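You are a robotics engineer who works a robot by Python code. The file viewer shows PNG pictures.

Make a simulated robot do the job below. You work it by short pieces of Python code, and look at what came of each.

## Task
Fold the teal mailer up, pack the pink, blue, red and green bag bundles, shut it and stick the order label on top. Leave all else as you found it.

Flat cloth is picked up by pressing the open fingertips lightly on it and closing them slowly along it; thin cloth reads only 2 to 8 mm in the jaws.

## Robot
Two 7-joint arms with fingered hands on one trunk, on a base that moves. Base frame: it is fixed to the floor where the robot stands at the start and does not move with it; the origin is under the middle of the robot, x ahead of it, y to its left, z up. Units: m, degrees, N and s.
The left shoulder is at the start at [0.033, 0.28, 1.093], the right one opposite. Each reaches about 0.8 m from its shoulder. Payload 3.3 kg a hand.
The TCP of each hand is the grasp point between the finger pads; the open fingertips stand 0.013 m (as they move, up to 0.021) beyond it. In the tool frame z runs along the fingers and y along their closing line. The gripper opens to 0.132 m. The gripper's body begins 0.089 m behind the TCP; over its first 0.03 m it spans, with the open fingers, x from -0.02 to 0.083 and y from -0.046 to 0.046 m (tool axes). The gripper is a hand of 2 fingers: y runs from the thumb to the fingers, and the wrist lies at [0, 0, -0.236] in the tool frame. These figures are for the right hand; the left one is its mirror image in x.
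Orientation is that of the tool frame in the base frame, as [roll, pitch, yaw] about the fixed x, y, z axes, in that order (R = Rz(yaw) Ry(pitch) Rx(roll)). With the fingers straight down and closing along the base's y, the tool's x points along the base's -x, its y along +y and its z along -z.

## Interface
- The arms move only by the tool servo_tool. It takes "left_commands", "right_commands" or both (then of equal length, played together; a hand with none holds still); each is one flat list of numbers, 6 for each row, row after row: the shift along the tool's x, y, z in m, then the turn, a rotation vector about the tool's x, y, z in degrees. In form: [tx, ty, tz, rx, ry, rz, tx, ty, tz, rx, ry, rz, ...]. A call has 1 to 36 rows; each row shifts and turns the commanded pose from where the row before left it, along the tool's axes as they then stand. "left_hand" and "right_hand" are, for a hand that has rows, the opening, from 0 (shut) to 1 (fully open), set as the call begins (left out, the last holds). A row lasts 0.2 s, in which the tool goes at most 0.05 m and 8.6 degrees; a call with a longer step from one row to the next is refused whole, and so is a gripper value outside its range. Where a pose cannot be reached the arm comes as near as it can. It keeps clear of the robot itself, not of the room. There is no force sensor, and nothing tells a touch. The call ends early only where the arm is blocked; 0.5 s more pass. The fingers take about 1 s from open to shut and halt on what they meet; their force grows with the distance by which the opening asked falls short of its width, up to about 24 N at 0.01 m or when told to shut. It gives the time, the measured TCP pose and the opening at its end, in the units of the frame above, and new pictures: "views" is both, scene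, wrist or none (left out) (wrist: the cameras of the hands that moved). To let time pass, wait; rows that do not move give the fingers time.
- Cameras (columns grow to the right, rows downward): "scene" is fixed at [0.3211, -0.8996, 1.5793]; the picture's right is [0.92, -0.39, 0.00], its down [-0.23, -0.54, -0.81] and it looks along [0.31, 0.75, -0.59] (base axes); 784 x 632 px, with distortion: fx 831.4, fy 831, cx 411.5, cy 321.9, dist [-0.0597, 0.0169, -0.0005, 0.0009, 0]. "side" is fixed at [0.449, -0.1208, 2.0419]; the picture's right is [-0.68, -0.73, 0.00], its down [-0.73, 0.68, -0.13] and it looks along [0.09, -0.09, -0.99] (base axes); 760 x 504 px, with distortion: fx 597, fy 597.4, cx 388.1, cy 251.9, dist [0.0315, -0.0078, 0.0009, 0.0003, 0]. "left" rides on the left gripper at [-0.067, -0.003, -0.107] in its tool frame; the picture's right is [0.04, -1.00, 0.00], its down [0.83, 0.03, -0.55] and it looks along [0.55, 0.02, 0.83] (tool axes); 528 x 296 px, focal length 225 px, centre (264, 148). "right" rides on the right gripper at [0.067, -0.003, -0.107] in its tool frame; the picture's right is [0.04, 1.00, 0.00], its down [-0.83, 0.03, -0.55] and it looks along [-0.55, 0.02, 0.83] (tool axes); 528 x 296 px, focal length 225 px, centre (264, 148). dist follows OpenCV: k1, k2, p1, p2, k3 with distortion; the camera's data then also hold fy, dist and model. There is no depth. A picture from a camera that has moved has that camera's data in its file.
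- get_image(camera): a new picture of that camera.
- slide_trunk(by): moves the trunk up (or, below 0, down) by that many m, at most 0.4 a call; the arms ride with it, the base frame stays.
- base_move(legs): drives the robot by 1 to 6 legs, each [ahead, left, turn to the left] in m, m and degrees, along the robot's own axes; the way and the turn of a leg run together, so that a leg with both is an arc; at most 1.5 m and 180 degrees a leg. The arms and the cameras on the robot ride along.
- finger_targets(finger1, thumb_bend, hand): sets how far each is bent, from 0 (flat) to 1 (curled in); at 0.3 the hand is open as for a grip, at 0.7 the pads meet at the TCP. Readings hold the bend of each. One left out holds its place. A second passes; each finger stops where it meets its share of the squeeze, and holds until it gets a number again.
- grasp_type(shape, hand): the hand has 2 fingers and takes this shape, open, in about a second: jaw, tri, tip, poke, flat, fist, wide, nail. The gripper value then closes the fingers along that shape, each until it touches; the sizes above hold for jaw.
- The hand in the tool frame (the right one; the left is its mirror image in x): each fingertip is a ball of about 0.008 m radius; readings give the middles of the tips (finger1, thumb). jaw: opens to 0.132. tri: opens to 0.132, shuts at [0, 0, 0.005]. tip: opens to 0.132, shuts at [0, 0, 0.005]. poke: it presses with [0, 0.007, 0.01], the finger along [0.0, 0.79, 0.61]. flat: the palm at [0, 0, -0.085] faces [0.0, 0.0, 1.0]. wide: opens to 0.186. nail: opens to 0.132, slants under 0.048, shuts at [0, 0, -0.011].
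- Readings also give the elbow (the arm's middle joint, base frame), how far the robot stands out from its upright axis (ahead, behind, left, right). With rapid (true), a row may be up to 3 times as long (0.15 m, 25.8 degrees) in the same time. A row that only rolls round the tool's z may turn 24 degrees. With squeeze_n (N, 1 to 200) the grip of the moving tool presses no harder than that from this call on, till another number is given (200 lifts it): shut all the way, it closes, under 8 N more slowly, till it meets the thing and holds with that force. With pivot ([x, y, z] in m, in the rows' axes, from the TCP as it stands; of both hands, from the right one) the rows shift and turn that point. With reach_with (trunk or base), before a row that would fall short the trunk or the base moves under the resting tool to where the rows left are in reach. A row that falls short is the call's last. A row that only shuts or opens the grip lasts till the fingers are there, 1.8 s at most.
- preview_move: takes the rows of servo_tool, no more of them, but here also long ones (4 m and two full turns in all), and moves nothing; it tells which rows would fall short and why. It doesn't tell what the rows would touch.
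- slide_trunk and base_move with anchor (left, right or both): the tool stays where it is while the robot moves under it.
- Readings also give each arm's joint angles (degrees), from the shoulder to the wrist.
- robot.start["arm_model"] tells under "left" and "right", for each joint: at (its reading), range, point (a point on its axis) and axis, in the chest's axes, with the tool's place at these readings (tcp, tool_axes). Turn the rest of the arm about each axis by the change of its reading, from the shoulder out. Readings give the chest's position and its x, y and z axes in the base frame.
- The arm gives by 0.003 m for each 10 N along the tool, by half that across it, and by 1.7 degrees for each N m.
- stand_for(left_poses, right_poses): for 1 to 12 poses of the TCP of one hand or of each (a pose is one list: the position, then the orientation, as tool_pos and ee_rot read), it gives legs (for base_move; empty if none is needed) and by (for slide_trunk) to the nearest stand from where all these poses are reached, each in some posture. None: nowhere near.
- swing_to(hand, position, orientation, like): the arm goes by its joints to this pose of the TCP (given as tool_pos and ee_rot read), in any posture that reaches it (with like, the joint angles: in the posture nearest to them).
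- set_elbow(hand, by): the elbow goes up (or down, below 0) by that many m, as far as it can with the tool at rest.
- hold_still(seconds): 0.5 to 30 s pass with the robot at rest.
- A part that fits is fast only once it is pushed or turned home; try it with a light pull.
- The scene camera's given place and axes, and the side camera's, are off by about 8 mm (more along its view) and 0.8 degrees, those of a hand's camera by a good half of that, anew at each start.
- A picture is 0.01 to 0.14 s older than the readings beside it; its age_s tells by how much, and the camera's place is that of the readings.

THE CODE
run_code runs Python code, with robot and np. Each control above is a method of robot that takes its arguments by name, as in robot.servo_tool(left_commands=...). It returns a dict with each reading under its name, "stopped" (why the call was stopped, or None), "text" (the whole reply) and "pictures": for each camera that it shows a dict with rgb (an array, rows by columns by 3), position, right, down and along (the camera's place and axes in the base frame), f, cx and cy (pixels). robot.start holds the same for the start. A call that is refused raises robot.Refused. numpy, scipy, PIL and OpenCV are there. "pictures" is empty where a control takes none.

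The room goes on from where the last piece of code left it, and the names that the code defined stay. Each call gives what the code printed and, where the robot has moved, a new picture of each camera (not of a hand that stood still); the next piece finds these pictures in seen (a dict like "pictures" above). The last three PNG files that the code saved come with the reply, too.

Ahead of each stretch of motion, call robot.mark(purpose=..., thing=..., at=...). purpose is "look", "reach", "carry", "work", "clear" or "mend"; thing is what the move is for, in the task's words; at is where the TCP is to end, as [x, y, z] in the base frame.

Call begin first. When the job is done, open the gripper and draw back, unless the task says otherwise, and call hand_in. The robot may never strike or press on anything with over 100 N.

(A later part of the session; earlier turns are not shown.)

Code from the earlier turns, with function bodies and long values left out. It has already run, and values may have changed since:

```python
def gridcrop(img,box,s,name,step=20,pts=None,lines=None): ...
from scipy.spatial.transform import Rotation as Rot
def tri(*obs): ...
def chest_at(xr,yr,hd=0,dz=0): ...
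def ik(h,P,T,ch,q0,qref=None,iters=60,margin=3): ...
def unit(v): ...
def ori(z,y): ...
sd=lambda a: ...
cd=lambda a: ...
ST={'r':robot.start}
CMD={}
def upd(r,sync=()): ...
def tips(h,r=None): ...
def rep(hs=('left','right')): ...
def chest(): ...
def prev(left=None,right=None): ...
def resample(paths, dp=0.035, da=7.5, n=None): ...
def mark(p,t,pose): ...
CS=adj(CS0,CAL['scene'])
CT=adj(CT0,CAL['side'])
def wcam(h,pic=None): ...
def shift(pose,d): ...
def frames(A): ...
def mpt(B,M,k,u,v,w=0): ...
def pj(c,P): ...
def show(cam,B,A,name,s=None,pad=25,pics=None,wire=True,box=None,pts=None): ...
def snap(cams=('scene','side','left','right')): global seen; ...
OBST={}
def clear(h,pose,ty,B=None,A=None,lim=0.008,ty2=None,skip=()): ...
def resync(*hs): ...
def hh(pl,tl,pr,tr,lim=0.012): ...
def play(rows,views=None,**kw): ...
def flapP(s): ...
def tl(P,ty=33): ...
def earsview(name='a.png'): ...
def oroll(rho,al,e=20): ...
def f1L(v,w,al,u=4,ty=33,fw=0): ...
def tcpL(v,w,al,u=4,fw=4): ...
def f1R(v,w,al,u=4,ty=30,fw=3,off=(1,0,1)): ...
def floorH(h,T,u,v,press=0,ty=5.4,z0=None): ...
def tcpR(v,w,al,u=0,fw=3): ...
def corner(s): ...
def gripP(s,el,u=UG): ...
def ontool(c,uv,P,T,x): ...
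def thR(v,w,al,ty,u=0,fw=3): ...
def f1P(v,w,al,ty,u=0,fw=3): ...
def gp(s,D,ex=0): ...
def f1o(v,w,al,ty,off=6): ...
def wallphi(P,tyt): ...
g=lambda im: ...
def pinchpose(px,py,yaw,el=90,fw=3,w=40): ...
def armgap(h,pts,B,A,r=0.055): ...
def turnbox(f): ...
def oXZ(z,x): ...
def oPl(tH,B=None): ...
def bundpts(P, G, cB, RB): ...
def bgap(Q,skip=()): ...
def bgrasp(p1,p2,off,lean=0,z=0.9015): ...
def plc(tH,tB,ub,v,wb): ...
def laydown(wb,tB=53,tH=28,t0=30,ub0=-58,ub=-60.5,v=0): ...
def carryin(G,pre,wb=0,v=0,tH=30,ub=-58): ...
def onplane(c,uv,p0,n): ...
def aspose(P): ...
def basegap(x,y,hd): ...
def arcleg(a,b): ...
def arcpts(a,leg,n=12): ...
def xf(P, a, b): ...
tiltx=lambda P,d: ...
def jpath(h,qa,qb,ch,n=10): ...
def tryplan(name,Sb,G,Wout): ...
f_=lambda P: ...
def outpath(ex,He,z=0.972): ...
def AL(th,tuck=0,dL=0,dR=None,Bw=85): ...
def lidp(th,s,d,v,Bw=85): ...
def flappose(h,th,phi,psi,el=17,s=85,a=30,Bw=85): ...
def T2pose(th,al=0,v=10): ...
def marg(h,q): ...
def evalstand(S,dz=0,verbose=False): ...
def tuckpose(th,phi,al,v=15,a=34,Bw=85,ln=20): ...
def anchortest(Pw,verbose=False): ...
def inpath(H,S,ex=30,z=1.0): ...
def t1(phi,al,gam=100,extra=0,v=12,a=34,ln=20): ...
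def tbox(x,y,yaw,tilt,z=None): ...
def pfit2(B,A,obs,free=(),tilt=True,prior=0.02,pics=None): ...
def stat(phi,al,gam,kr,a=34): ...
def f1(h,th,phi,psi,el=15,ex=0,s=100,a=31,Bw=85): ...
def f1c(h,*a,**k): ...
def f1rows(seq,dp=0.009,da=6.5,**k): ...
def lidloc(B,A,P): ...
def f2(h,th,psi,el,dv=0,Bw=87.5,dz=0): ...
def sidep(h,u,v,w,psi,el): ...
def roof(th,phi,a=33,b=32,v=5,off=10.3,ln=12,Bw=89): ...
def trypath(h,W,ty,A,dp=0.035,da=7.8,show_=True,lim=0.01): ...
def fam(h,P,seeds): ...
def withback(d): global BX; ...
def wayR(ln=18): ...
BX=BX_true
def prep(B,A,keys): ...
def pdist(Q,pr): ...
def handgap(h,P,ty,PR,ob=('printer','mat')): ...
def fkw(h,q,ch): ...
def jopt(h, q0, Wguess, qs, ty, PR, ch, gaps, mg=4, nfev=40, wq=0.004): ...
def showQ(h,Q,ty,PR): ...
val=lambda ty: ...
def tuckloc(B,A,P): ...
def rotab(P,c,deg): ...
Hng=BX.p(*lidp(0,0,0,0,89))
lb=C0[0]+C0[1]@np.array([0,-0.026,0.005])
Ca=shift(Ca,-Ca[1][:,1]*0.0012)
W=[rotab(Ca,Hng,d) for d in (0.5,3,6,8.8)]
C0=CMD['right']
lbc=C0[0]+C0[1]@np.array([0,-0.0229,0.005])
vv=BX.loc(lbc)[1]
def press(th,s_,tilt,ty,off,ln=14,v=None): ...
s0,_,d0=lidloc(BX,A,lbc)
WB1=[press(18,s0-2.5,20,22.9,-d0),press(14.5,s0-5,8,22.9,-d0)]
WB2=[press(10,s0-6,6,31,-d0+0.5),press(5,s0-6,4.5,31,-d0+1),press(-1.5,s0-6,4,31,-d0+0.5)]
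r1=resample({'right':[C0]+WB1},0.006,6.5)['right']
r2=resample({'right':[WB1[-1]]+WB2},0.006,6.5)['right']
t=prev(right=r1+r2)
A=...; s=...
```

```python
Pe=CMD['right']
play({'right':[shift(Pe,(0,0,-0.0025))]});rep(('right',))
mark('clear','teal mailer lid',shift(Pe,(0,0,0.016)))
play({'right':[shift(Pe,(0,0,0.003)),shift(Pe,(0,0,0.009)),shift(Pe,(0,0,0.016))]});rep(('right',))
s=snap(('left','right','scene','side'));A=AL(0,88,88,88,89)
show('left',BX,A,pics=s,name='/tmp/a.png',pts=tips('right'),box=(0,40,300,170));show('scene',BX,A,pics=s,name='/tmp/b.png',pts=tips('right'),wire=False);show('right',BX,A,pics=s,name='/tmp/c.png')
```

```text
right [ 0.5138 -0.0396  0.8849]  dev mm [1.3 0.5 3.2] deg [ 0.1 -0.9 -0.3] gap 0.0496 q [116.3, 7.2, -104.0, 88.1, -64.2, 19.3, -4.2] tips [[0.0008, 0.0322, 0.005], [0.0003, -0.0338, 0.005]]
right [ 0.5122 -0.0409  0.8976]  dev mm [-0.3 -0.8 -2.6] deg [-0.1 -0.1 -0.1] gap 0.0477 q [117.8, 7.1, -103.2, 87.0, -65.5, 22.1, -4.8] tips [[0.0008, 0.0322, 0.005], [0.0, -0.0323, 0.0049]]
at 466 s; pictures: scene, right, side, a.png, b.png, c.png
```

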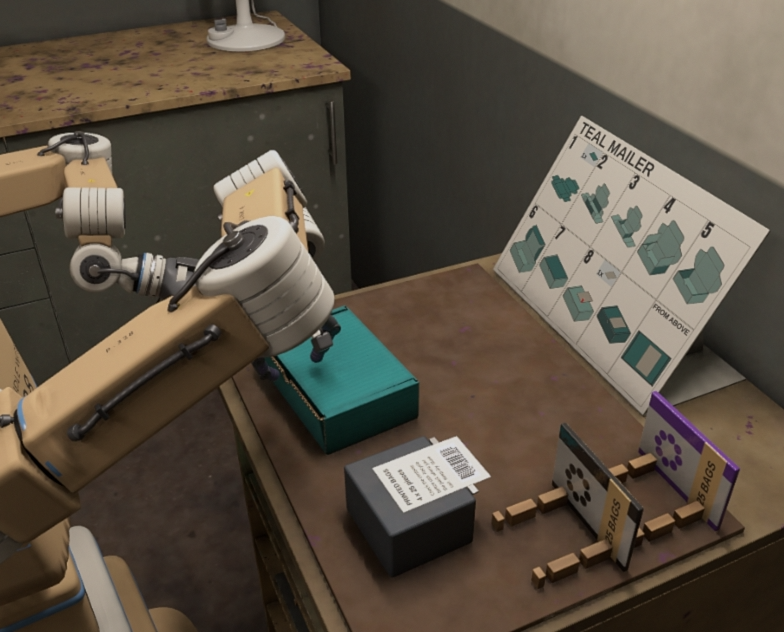

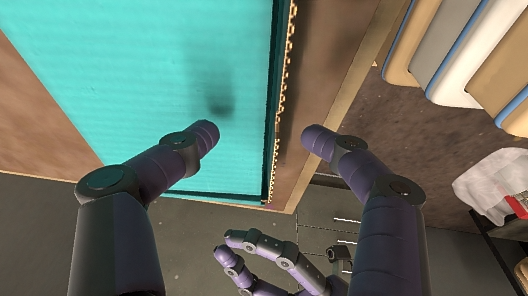

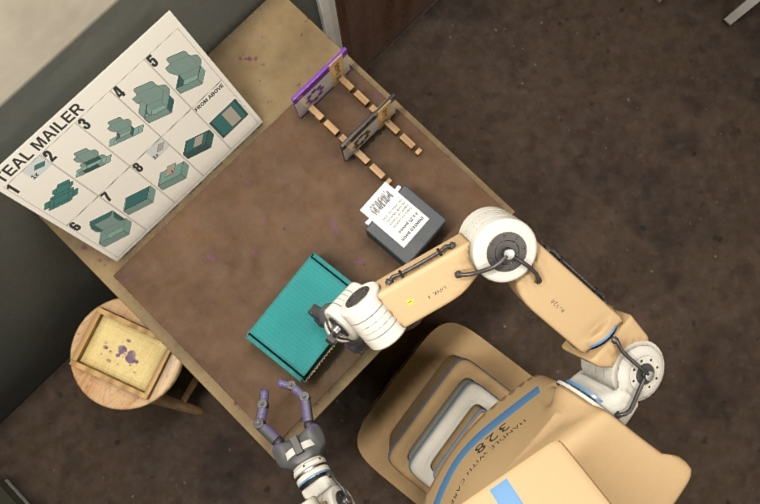

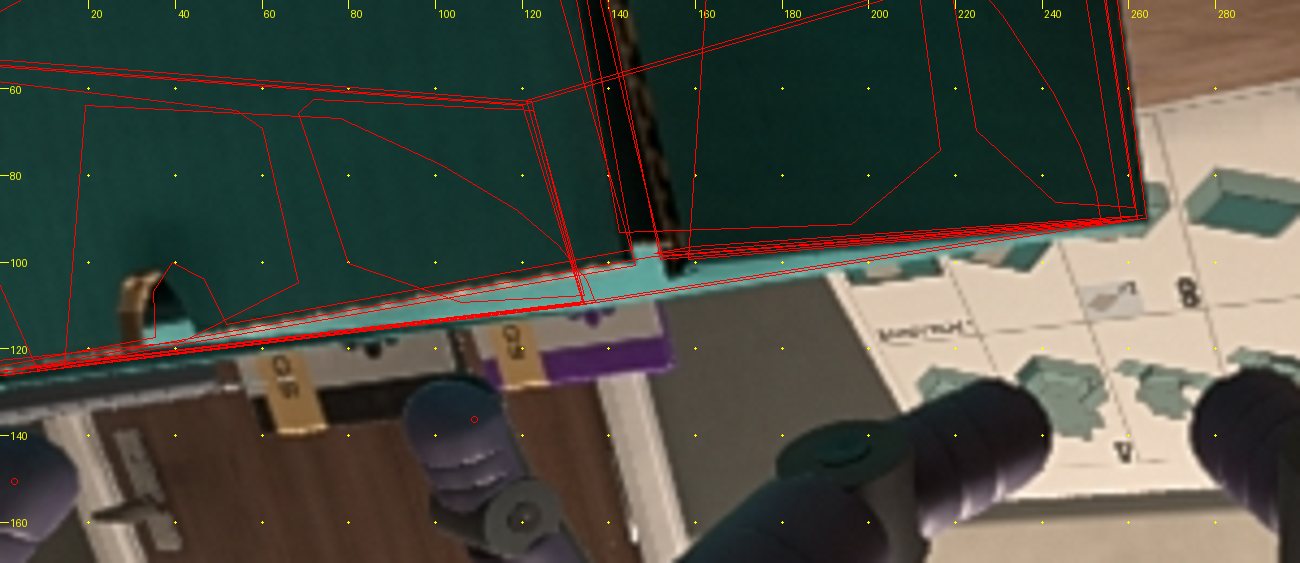

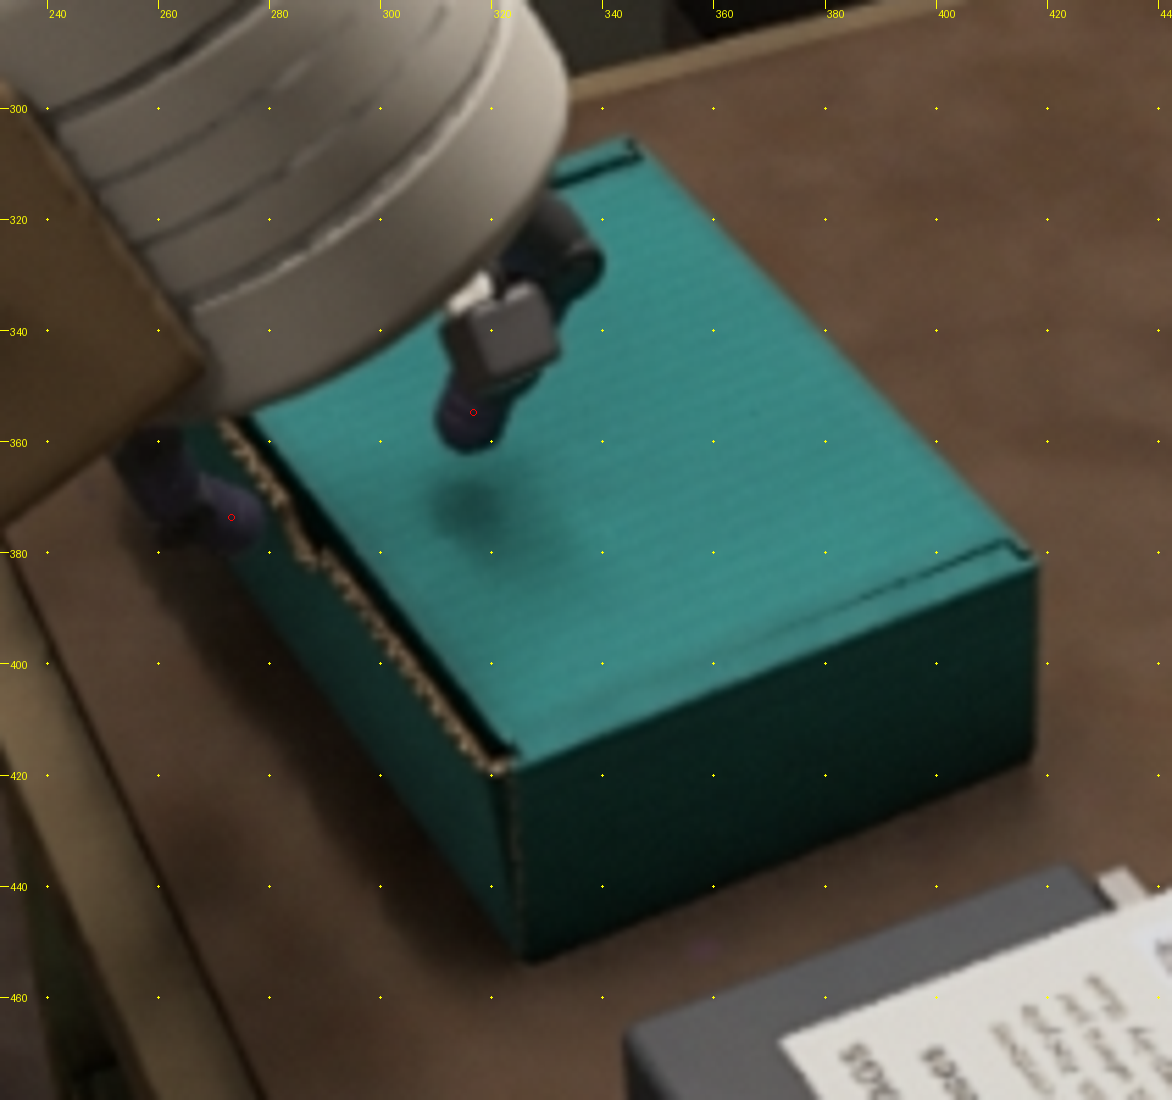

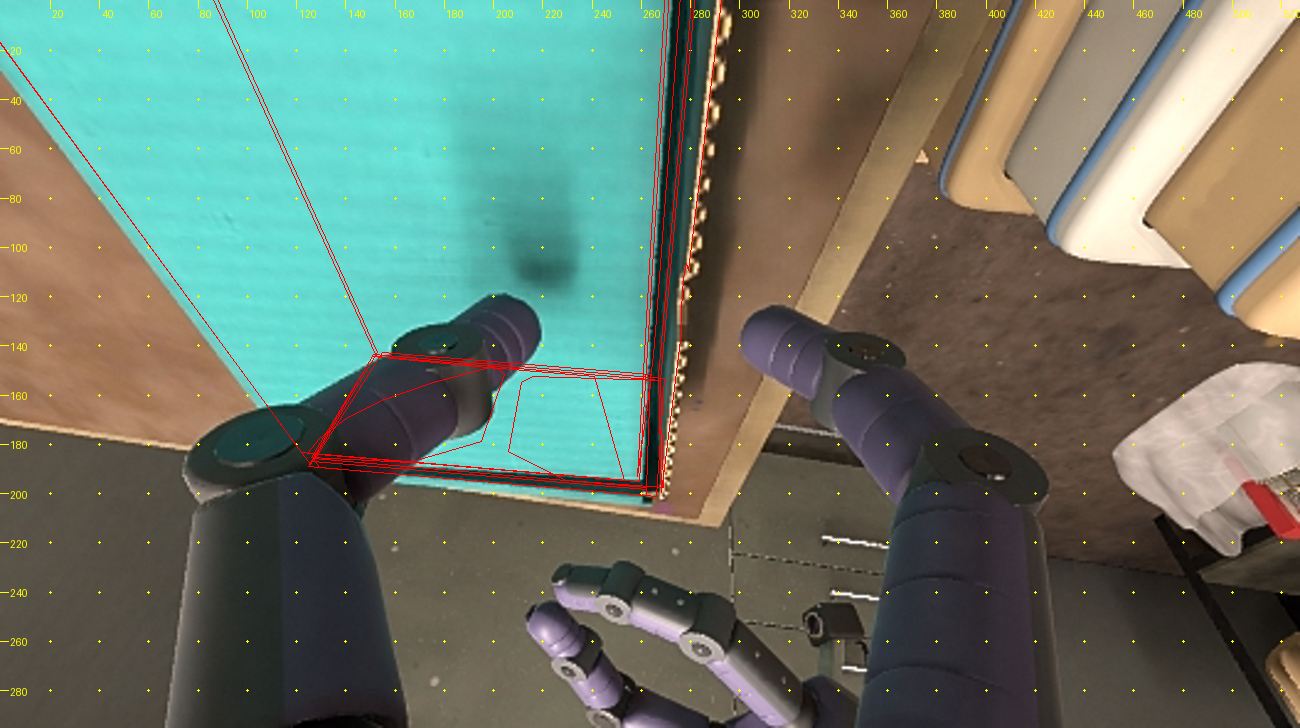

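```python
def avg(cam,n=6): return np.mean([robot.get_image(camera=cam)['pictures'][cam]['rgb'].astype(float) for i in range(n)],0).round().astype(np.uint8)
sc=avg('scene');sdv=avg('side')
gridcrop(sc,(335,420,505,585),7,'/tmp/a.png',step=10);gridcrop(sdv,(350,170,455,275),11,'/tmp/b.png',step=10);gridcrop(sc,(555,245,690,400),7.5,'/tmp/c.png',step=0)
```

```text
at 466 s; pictures: a.png, b.png, c.png
```

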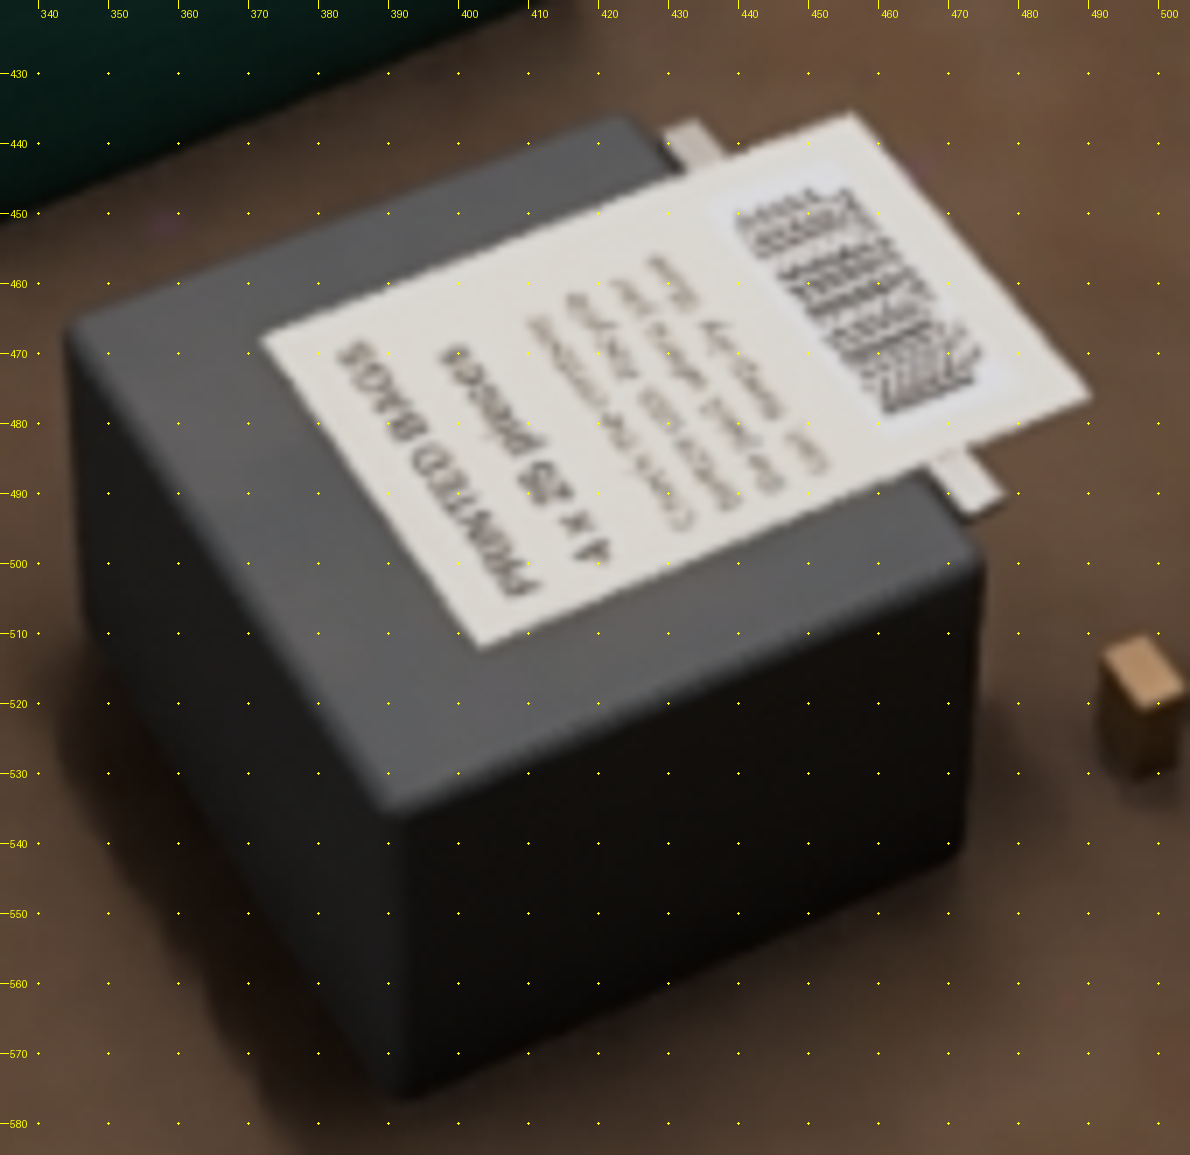

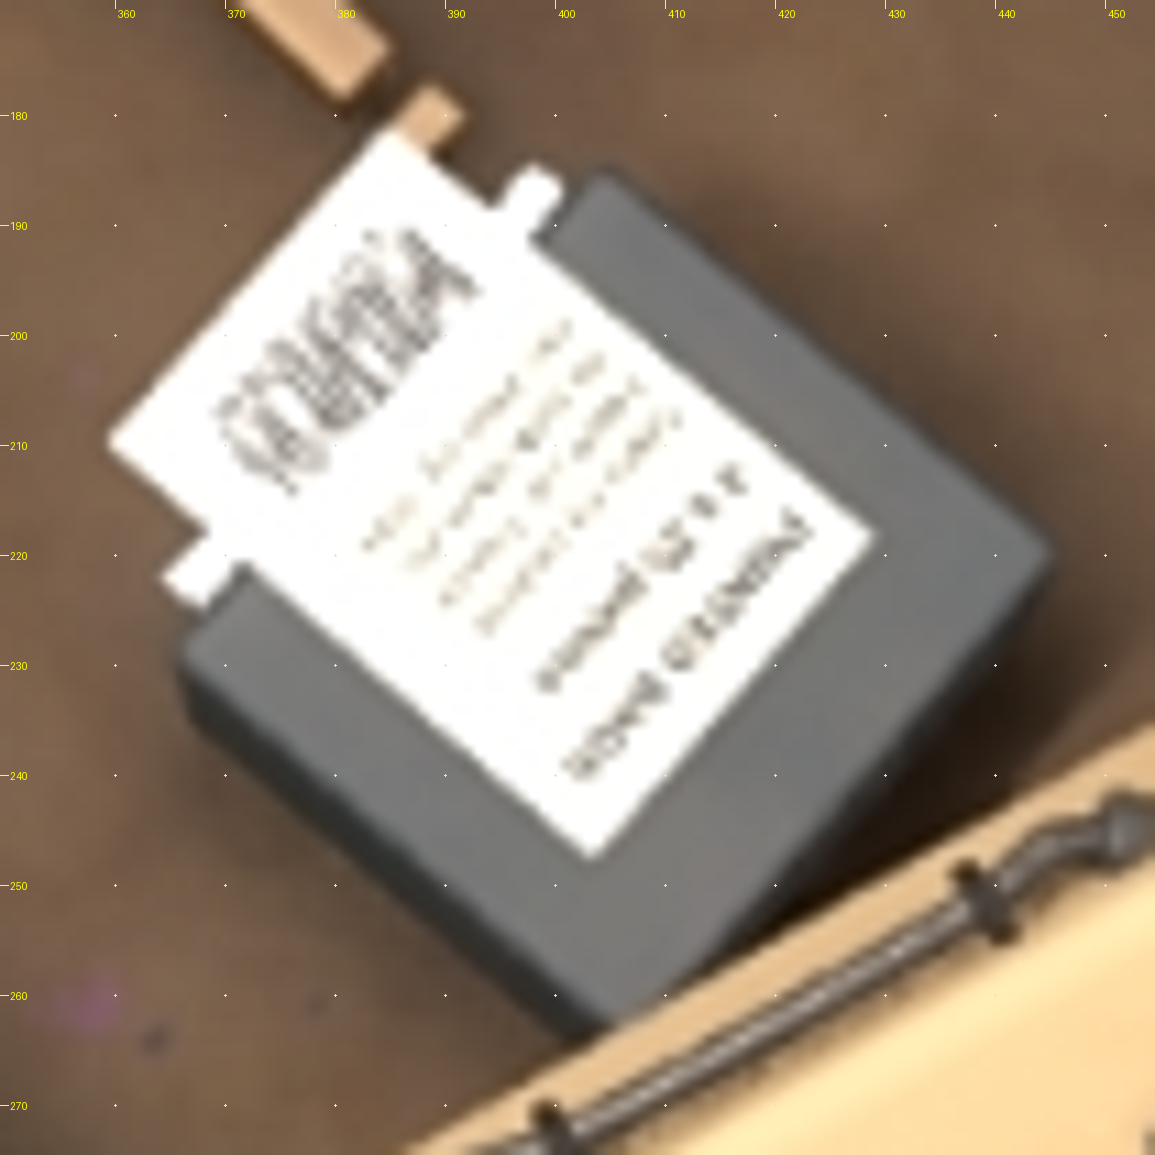

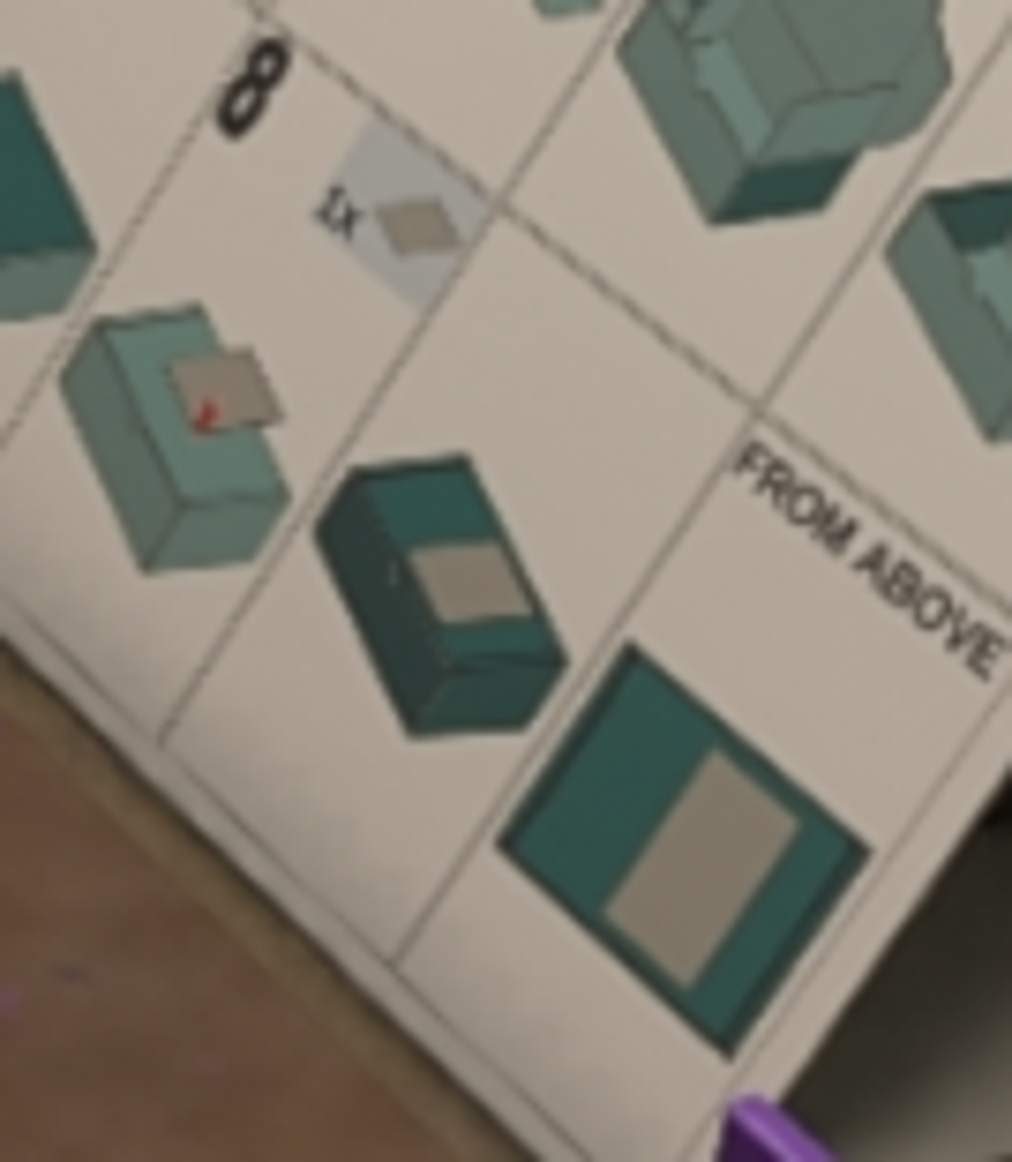

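```python
prs={'FL':((456.3,435.5),(359.2,209.5)),'FR':((490.5,476.3),(385,180.8)),'NR':((403.3,512.5),(429.2,218.2)),'NL':((371.5,468),(403.3,247.8)),
 'barLf':((434,436.5),(364,222)),'barRf':((478.3,490.3),(398,184.3)),'barRn':((473.3,493.3),(401,187)),'pFL':((424,436),(365.7,228.8)),'pFR':((475,499.5),(404.3,184.7)),'pNR':((390.5,536),(445.5,219.7)),'peg':((497.5,515.5),(388,180.5))}
LP={}
for k,(a,b) in prs.items():
    P,e=tri((CS,a),(CT,b));LP[k]=P;print(k,P.round(4),round(e*1000,1))
LC=np.array([LP[k] for k in ('FL','FR','NR','NL')]);print(np.linalg.norm(LC-np.roll(LC,-1,0),axis=1))
ax=unit((LC[0]+LC[1]-LC[2]-LC[3])*[1,1,0]);print('yaw',np.degrees(np.arctan2(ax[1],ax[0])))
ay=np.cross([0,0,1],ax);c0=LC.mean(0)
for k,P in LP.items(): print(k,(np.array([(P-c0)@ax,(P-c0)@ay,(P-c0)[2]])*1000).round(1))
print(c0, BX.p(0,0,63))
```

```text
FL [ 0.6578 -0.2355  0.8824] 0.3
FR [ 0.6655 -0.3121  0.8826] 0.4
NR [ 0.5516 -0.3246  0.8834] 0.2
NL [ 0.5433 -0.2473  0.8824] 0.0
barLf [ 0.6329 -0.2256  0.8811] 0.6
barRf [ 0.6428 -0.3262  0.8827] 0.3
barRn [ 0.6355 -0.3271  0.8817] 0.2
pFL [ 0.6216 -0.2191  0.8802] 0.2
pFR [ 0.6342 -0.3352  0.8804] 0.2
pNR [ 0.5278 -0.3467  0.8796] 0.1
peg [ 0.6716 -0.3261  0.8277] 0.8
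[0.077  0.1146 0.0778 0.1151]
yaw 6.0757937642830555
FL [57.7 38.5 -0.3]
FR [ 57.2 -38.5  -0.1]
NR [-57.4 -38.9   0.7]
NL [-57.4  38.9  -0.4]
barLf [34.  51.  -1.6]
barRf [ 33.1 -50.1   0. ]
barRn [ 25.8 -50.3  -1.1]
pFL [23.4 58.6 -2.5]
pFR [ 23.6 -58.2  -2.4]
pNR [-83.4 -58.4  -3.1]
peg [ 61.8 -53.1 -55. ]
[ 0.6045 -0.2799  0.8827] [ 0.5736 -0.0228  0.8731]
at 466 s; pictures: none, as the robot has not moved
```

```python
Lc,Lax,Lay=c0.copy(),ax.copy(),ay.copy();Zu=np.array([0,0,1.])
OBST['bar']=(Lc+Lax*0.0295-Zu*0.002,np.column_stack([Lax,Lay,Zu]),np.array([0.0045,0.051,0.002]))
OBST['printer']=(Lc-Lax*0.030-Zu*0.038,np.column_stack([Lax,Lay,Zu]),np.array([0.0545,0.0595,0.0372]))
OBST['rail1']=(np.array([0.80,-0.322,0.818]),np.array([[0.9995,-0.03,0],[0.03,0.9995,0],[0,0,1.]]),np.array([0.137,0.007,0.010]))
OBST['rail2']=(np.array([0.80,-0.405,0.818]),np.array([[0.9995,-0.03,0],[0.03,0.9995,0],[0,0,1.]]),np.array([0.137,0.007,0.010]))
def pick(beta=8,yo=8,px=47,py=-27):
    d=Lay*cd(yo)-Lax*sd(yo);T=oXZ(d*cd(beta)-Zu*sd(beta),-(Lax*cd(yo)+Lay*sd(yo)))
    return (Lc+(Lax*px+Lay*py)/1000-T@np.array([0,0,0.0045]),T)
def place(beta=35,yo=8,h=21,px=47,py=-27,uc=-3,vc=21):
    a_,b_=BX.d(-1,0,0),BX.d(0,-1,0);T0=oXZ(b_*cd(yo)-a_*sd(yo),-(a_*cd(yo)+b_*sd(yo)))
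    T=Rot.from_rotvec(-a_*np.radians(beta)).as_matrix()@T0
    return (BX.p(uc-px,vc-py-3,64+h)-T@np.array([0,0,0.0045]),T)
def pin(u,v,w,ln=25,tl_=0):
    T=oXZ(-BX.d(sd(tl_)*cd(ln),-sd(ln),cd(tl_)*cd(ln)),BX.d(0,1,0));return (BX.p(u,v,w)-T@np.array([0,0,0.005]),T)
Ash=AL(-1.5,88,88,88,89)
print(pick()[1].round(2),place()[1].round(2))
for ty in (6,15): print(ty,clear('right',pick(),ty,lim=0.02),clear('right',place(),ty,BX,Ash,lim=0.012))
def basegap2(x,y,hd):
    C=np.array([[0.172,0.177],[0.172,-0.177],[-0.222,-0.177],[-0.222,0.177]]);E=np.vstack([np.linspace(C[i],C[(i+1)%4],9) for i in range(4)])
    Wc=E@np.array([[cd(hd),-sd(hd)],[sd(hd),cd(hd)]]).T+[x,y];c,R,hf=OBST['table']
    q=np.abs((Wc-c[:2])@R[:2,:2])-hf[:2]-[0.002,0.01];return (np.linalg.norm(np.maximum(q,0),axis=1)+np.minimum(q.max(1),0)).min()-0.08
def bestq(h,P,ch):
    b=None
    for q0 in ([70,40,-60,80,-20,10,0],[70,40,-60,80,-20,10,-80],[70,40,-60,80,-20,10,80],[110,20,-100,80,-50,10,0]):
        q,e,pts=ik(h,*P,ch,q0,iters=45)
        sc=(e<0.001)*min(marg(h,q),85-abs(q[5]),q[3]-20)-e*1000
        if b is None or sc>b[0]: b=(sc,q,pts)
    return b
for S in [(0.14,-0.30,20),(0.14,-0.36,25),(0.14,-0.42,30),(0.15,-0.48,35),(0.16,-0.55,40),(0.12,-0.36,40),(0.12,-0.44,45),(0.15,-0.5,20)]:
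    c_=chest_at(*S);print(S,round(basegap2(*S),3),[(round(b[0]),b[1].round(0).tolist()) for b in (bestq('right',pick(),c_),bestq('right',place(),c_),bestq('left',pin(0,-8,75,25,10),c_))])
```

```text
[[-0.97 -0.03 -0.24]
 [-0.24  0.13  0.96]
 [ 0.    0.99 -0.14]] [[-0.96 -0.09 -0.26]
 [-0.27  0.57  0.78]
 [ 0.08  0.82 -0.57]]
6 ['printer/ttip 14', 'bar/ttip 4'] ['lid/ttip 9', 'dL/tmid 10', 'eBL/tmid 12', 'sL/tmid 8', 'tL/tmid 9', 'iL/tmid 9']
15 ['printer/ttip 14', 'bar/ttip 8', 'rail1/tmid 18'] ['B/tmid 10', 'lid/ttip 2', 'dL/tmid 5', 'eBL/tmid 9', 'sL/tmid 5', 'tL/tmid 6', 'iL/tmid 6']
(0.14, -0.3, 20) 0.001 [(32, [61.0, 47.0, -59.0, 69.0, -50.0, 53.0, 34.0]), (24, [93.0, 4.0, -91.0, 44.0, -45.0, 39.0, 63.0]), (28, [113.0, 24.0, -109.0, 78.0, -56.0, 30.0, -40.0])]
(0.14, -0.36, 25) -0.005 [(40, [56.0, 50.0, -56.0, 78.0, -39.0, 45.0, 44.0]), (16, [94.0, 0.0, -96.0, 36.0, -39.0, 41.0, 68.0]), (29, [113.0, 15.0, -117.0, 58.0, -55.0, 44.0, -52.0])]
(0.14, -0.42, 30) -0.01 [(47, [52.0, 49.0, -52.0, 83.0, -35.0, 38.0, 48.0]), (7, [95.0, -5.0, -111.0, 27.0, -22.0, 48.0, 86.0]), (6, [109.0, 2.0, -141.0, 31.0, -37.0, 70.0, -50.0])]
(0.15, -0.48, 35) -0.014 [(54, [54.0, 51.0, -62.0, 88.0, -21.0, 31.0, 57.0]), (-6, [90.0, -13.0, -128.0, 9.0, 0.0, 55.0, 110.0]), (-58, [102.0, -1.0, -144.0, 16.0, -17.0, 82.0, -38.0])]
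(0.16, -0.55, 40) 0.007 [(55, [48.0, 45.0, -48.0, 88.0, -29.0, 22.0, 52.0]), (-36, [91.0, -14.0, -128.0, 8.0, -0.0, 51.0, 114.0]), (-121, [98.0, -1.0, -144.0, 8.0, -4.0, 90.0, -32.0])]
(0.12, -0.36, 40) -0.003 [(39, [19.0, 70.0, -25.0, 93.0, -28.0, 46.0, 50.0]), (37, [87.0, 32.0, -78.0, 69.0, -47.0, 21.0, 69.0]), (-53, [101.0, -17.0, -144.0, 12.0, -9.0, 80.0, -21.0])]
(0.12, -0.44, 45) -0.002 [(49, [21.0, 65.0, -24.0, 95.0, -28.0, 36.0, 52.0]), (33, [88.0, 24.0, -80.0, 53.0, -47.0, 22.0, 67.0]), (-92, [106.0, -10.0, -144.0, 27.0, -1.0, 68.0, -21.0])]
(0.15, -0.5, 20) 0.031 [(37, [71.0, 21.0, -76.0, 57.0, -26.0, 43.0, 52.0]), (-117, [94.0, -20.0, -130.0, 28.0, 12.0, 44.0, 118.0]), (7, [112.0, 22.0, -140.0, 37.0, -52.0, 68.0, -70.0])]
at 466 s; pictures: none, as the robot has not moved
```

```python
S_now=tuple(ST['r']['robot x, y, heading'])
for S in [(0.13,-0.15,10),(0.12,-0.2,15),(0.115,-0.24,18),(0.11,-0.28,22),(0.105,-0.31,26),(0.10,-0.25,28),(0.10,-0.18,25)]:
    c_=chest_at(*S);lg=arcleg(S_now,S);print(S,np.round(lg,2),round(min(basegap2(*a) for a in arcpts(S_now,lg,10)),3),[(round(b[0]),b[1].round(0).astype(int).tolist()) for b in (bestq('right',pick(),c_),bestq('right',place(32),c_),bestq('left',pin(0,-8,75,25,10),c_))])
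```

```text
(0.13, -0.15, 10) [ 0.04 -0.08  0.7 ] 0.027 [(-5, [80, 42, -102, 43, -16, 90, 52]), (31, [93, 14, -94, 51, -47, 50, 53]), (27, [111, 22, -101, 95, -57, 14, -14])]
(0.12, -0.2, 15) [ 0.01 -0.13  5.7 ] 0.027 [(6, [78, 47, -93, 53, -29, 79, 44]), (29, [92, 14, -92, 49, -47, 46, 56]), (28, [111, 19, -104, 84, -56, 21, -25])]
(0.115, -0.24, 18) [-0.01 -0.17  8.7 ] 0.027 [(13, [74, 47, -82, 55, -43, 72, 34]), (25, [92, 11, -92, 45, -45, 45, 57]), (29, [112, 17, -107, 76, -55, 27, -33])]
(0.11, -0.28, 22) [-0.03 -0.2  12.7 ] 0.026 [(22, [67, 49, -68, 60, -51, 63, 31]), (22, [92, 10, -91, 42, -44, 44, 59]), (30, [112, 11, -113, 62, -54, 37, -41])]
(0.105, -0.31, 26) [-0.05 -0.23 16.7 ] 0.025 [(28, [60, 52, -58, 65, -50, 57, 34]), (22, [91, 11, -90, 42, -44, 41, 60]), (24, [111, 2, -123, 46, -49, 50, -46])]
(0.1, -0.25, 28) [-0.04 -0.17 18.7 ] 0.024 [(19, [59, 62, -62, 66, -49, 66, 31]), (37, [88, 29, -83, 63, -47, 34, 60]), (16, [111, -7, -122, 44, -46, 49, -39])]
(0.1, -0.18, 25) [-0.01 -0.1  15.7 ] 0.026 [(5, [72, 65, -88, 61, -29, 80, 42]), (36, [89, 36, -84, 69, -48, 38, 58]), (17, [111, -6, -112, 54, -51, 37, -33])]
at 466 s; pictures: none, as the robot has not moved
```

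```python
S_l=(0.108,-0.275,23.5);leg=arcleg(S_now,S_l);ap=arcpts(S_now,leg,12);print(leg,min(basegap2(*a) for a in ap))
Gl=pick();HovR=shift(Gl,-Gl[1][:,2]*0.045+Zu*0.062);HovL=pin(5,-70,150,25,10)
HR=xf(HovR,S_l,S_now);HL=xf(HovL,S_l,S_now);print(HR[0],HL[0])
ch=chest();c_=chest_at(*S_l)
qR=bestq('right',HR,ch)[1];qL=bestq('left',HL,ch)[1];print(qR.round(0),qL.round(0))
def jrows(h,q1,P1,n=10,lift=0.03):
    q0=np.array(ST['r'][h+'_joint angles']);P0=CMD[h];out=[]
    for f in np.linspace(0,1,n+1)[1:]:
        T=fkw(h,q0*(1-f)+q1*f,ch)[1];p=P0[0]*(1-f)+P1[0]*f+Zu*lift*np.sin(np.pi*f**0.6);out.append((p,T))
    out[-1]=P1;return out
WRr=jrows('right',qR,HR,10,0.03);WLl=jrows('left',qL,HL,10,0.02)
rowsT=resample({'right':[CMD['right']]+WRr,'left':[CMD['left']]+WLl},0.035,7.8);print(len(rowsT['left']))
for a,b in zip(rowsT['right'],rowsT['left']): print(a[0].round(3),clear('right',a,22,BX,Ash,lim=0.015),b[0].round(3),clear('left',b,28,BX,Ash,lim=0.015),hh(b,28,a,22,0.03))
prev(left=rowsT['left'],right=rowsT['right'])
for a in ap: print(xf(HR,S_now,a)[0].round(3),clear('right',xf(HR,S_now,a),16,BX,Ash,lim=0.025),clear('left',xf(HL,S_now,a),28,BX,Ash,lim=0.025))
```

```text
[-0.030825632217936265, -0.19670460385346597, 14.2] 0.024958708589603265
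[ 0.6049 -0.287   0.9516] [0.5962 0.1245 0.9646]
[ 76.  60. -72.  65. -51.  69.  38.] [ 121.    9. -120.   51.  -60.   53.  -51.]
16
[ 0.517 -0.052  0.913] [] [0.516 0.113 0.916] [] 
[ 0.521 -0.064  0.925] [] [0.52  0.113 0.925] [] 
[ 0.526 -0.076  0.932] [] [0.524 0.114 0.931] [] 
[ 0.531 -0.089  0.938] [] [0.528 0.115 0.936] [] 
[ 0.536 -0.104  0.943] [] [0.533 0.115 0.941] [] 
[ 0.542 -0.119  0.946] [] [0.538 0.116 0.944] [] 
[ 0.547 -0.134  0.949] [] [0.544 0.117 0.948] [] 
[ 0.553 -0.149  0.951] [] [0.549 0.118 0.95 ] [] 
[ 0.559 -0.165  0.952] [] [0.554 0.118 0.953] [] 
[ 0.565 -0.181  0.953] [] [0.56  0.119 0.955] [] 
[ 0.572 -0.198  0.953] [] [0.566 0.12  0.957] [] 
[ 0.578 -0.215  0.953] [] [0.572 0.121 0.959] [] 
[ 0.585 -0.234  0.953] [] [0.578 0.122 0.96 ] [] 
[ 0.592 -0.253  0.952] [] [0.584 0.123 0.962] [] 
[ 0.599 -0.271  0.952] [] [0.591 0.124 0.963] [] 
[ 0.605 -0.287  0.952] [] [0.596 0.125 0.965] [] 
every row is in reach
left fingertips at the last pose, as now bent (base frame): [[0.579, 0.122, 0.959], [0.613, 0.119, 0.966]]
right fingertips at the last pose, as now bent (base frame): [[0.605, -0.277, 0.981], [0.605, -0.287, 0.918]]
[ 0.609 -0.293  0.952] ['printer/tmid 24'] []
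[ 0.614 -0.298  0.952] ['printer/tmid 25'] []
[ 0.619 -0.304  0.952] [] []
[ 0.624 -0.309  0.952] [] []
[ 0.628 -0.315  0.952] [] []
[ 0.634 -0.32   0.952] [] []
[ 0.639 -0.325  0.952] [] []
[ 0.644 -0.33   0.952] [] []
[ 0.649 -0.335  0.952] [] []
[ 0.655 -0.34   0.952] [] []
[ 0.66  -0.345  0.952] [] []
[ 0.666 -0.349  0.952] [] []
at 466 s; pictures: scene, side
```

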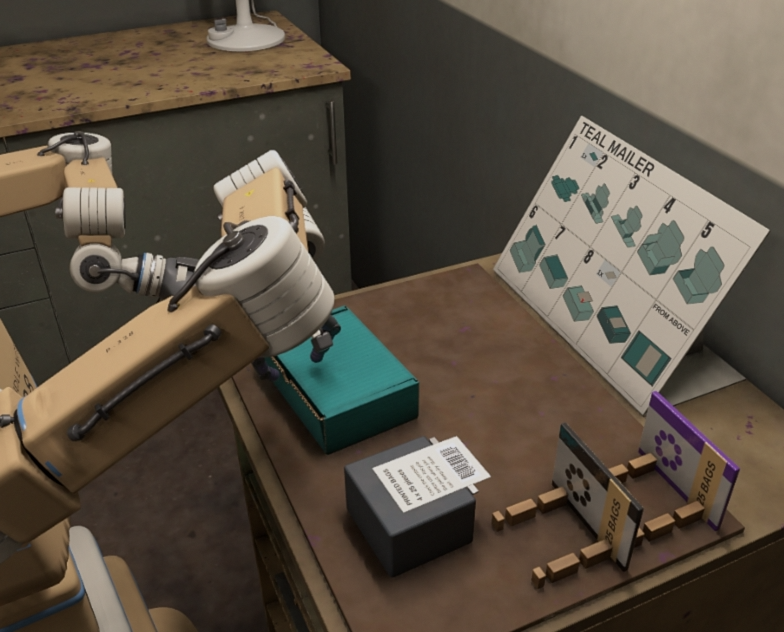

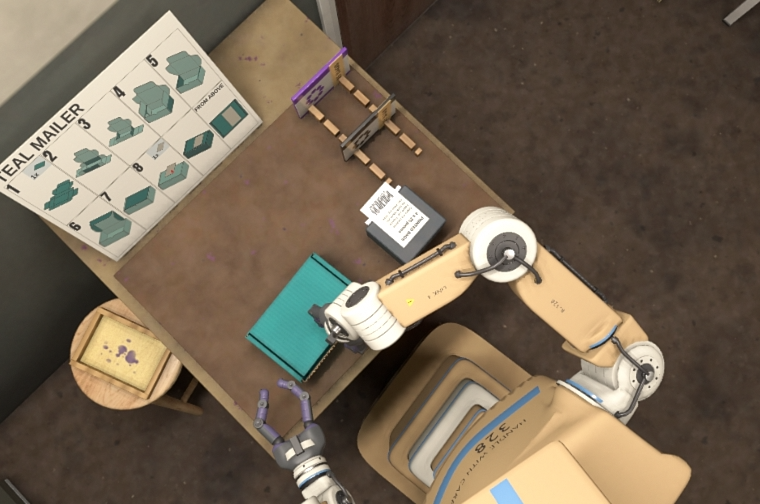

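```python
mark('reach','order label',Gl)
r=play(rowsT,right_hand=0.12,left_hand=0.22);rep()
ok=not r.get('stopped') and 'out of reach' not in r['text']
if ok:
    r=upd(robot.base_move(legs=[leg]));resync('left','right');print(r['robot x, y, heading'],r.get('stopped'));rep()
    print(HovR[0],HovL[0])
```

```text
left [0.5954 0.1212 0.9659]  dev mm [-0.8 -3.3  1.3] deg [ 0.4 -0.1 -0.1] gap 0.0403 q [126.4, 10.8, -132.4, 60.7, -37.7, 56.7, -33.5] tips [[0.0001, 0.0284, 0.0065], [0.0002, -0.0295, 0.0044]]
right [ 0.604  -0.2871  0.9502]  dev mm [-0.9 -0.1 -1.4] deg [ 0.1 -0.2  0.1] gap 0.0166 q [75.2, 55.9, -64.5, 57.9, -69.2, 66.1, 23.0] tips [[0.0004, 0.0166, 0.0047], [0.0003, -0.0159, 0.0058]]
[0.1091, -0.2714, 23.7] None
left [0.5585 0.0441 0.9667]  dev mm [0. 0. 0.] deg [0. 0. 0.] gap 0.0403 q [126.4, 10.8, -132.4, 60.7, -37.7, 56.7, -33.5] tips [[0.0001, 0.0284, 0.0065], [0.0002, -0.0295, 0.0044]]
right [ 0.6655 -0.3498  0.95  ]  dev mm [0. 0. 0.] deg [0. 0. 0.] gap 0.0166 q [75.5, 55.9, -64.9, 57.7, -69.1, 66.4, 22.9] tips [[0.0004, 0.0166, 0.0047], [0.0003, -0.0159, 0.0058]]
[ 0.6661 -0.3493  0.9516] [0.5566 0.0475 0.9646]
at 474 s; pictures: scene, right, left, side
```

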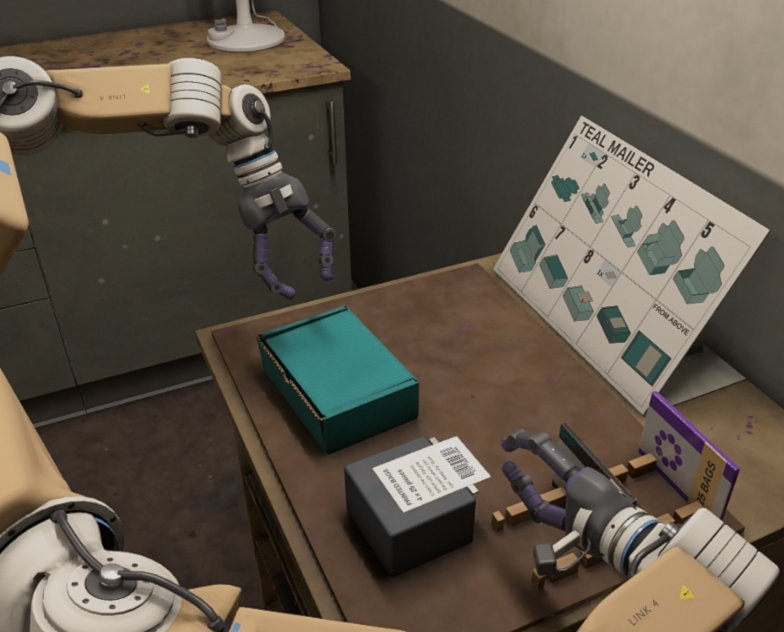

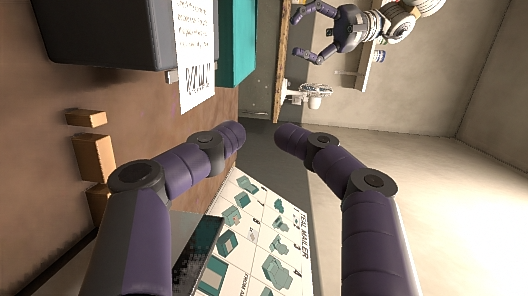

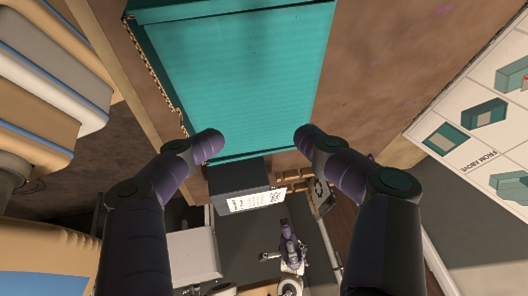

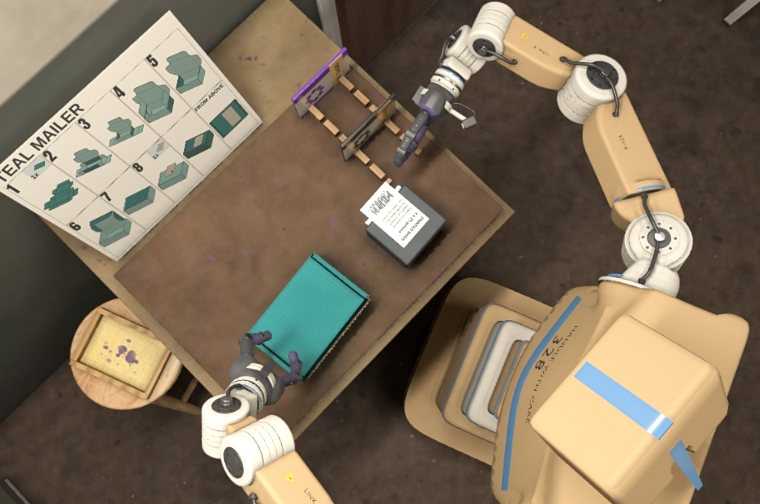

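```python
s=snap(('left','right','scene','side'));c=wcam('right',s['right'])
pts=pj(c,np.array([LP[k] for k in LP]));print({k:p.round(1).tolist() for k,p in zip(LP,pts)})
gridcrop(g(s['right']['rgb']),(40,0,270,150),5.6,'/tmp/a.png',step=10,pts=pts)
show('scene',BX,Ash,pics=s,name='/tmp/b.png');show('left',BX,Ash,pics=s,name='/tmp/c.png')
```

```text
{'FL': [210.1, 95.3], 'FR': [176.0, 116.0], 'NR': [154.9, -95.8], 'NL': [205.2, -43.3], 'barLf': [212.1, 70.3], 'barRf': [164.0, 85.3], 'barRn': [160.8, 73.3], 'pFL': [213.2, 59.0], 'pFR': [151.2, 70.9], 'pNR': [109.3, -213.4], 'peg': [92.3, 120.7]}
at 474 s; pictures: a.png, b.png, c.png
```

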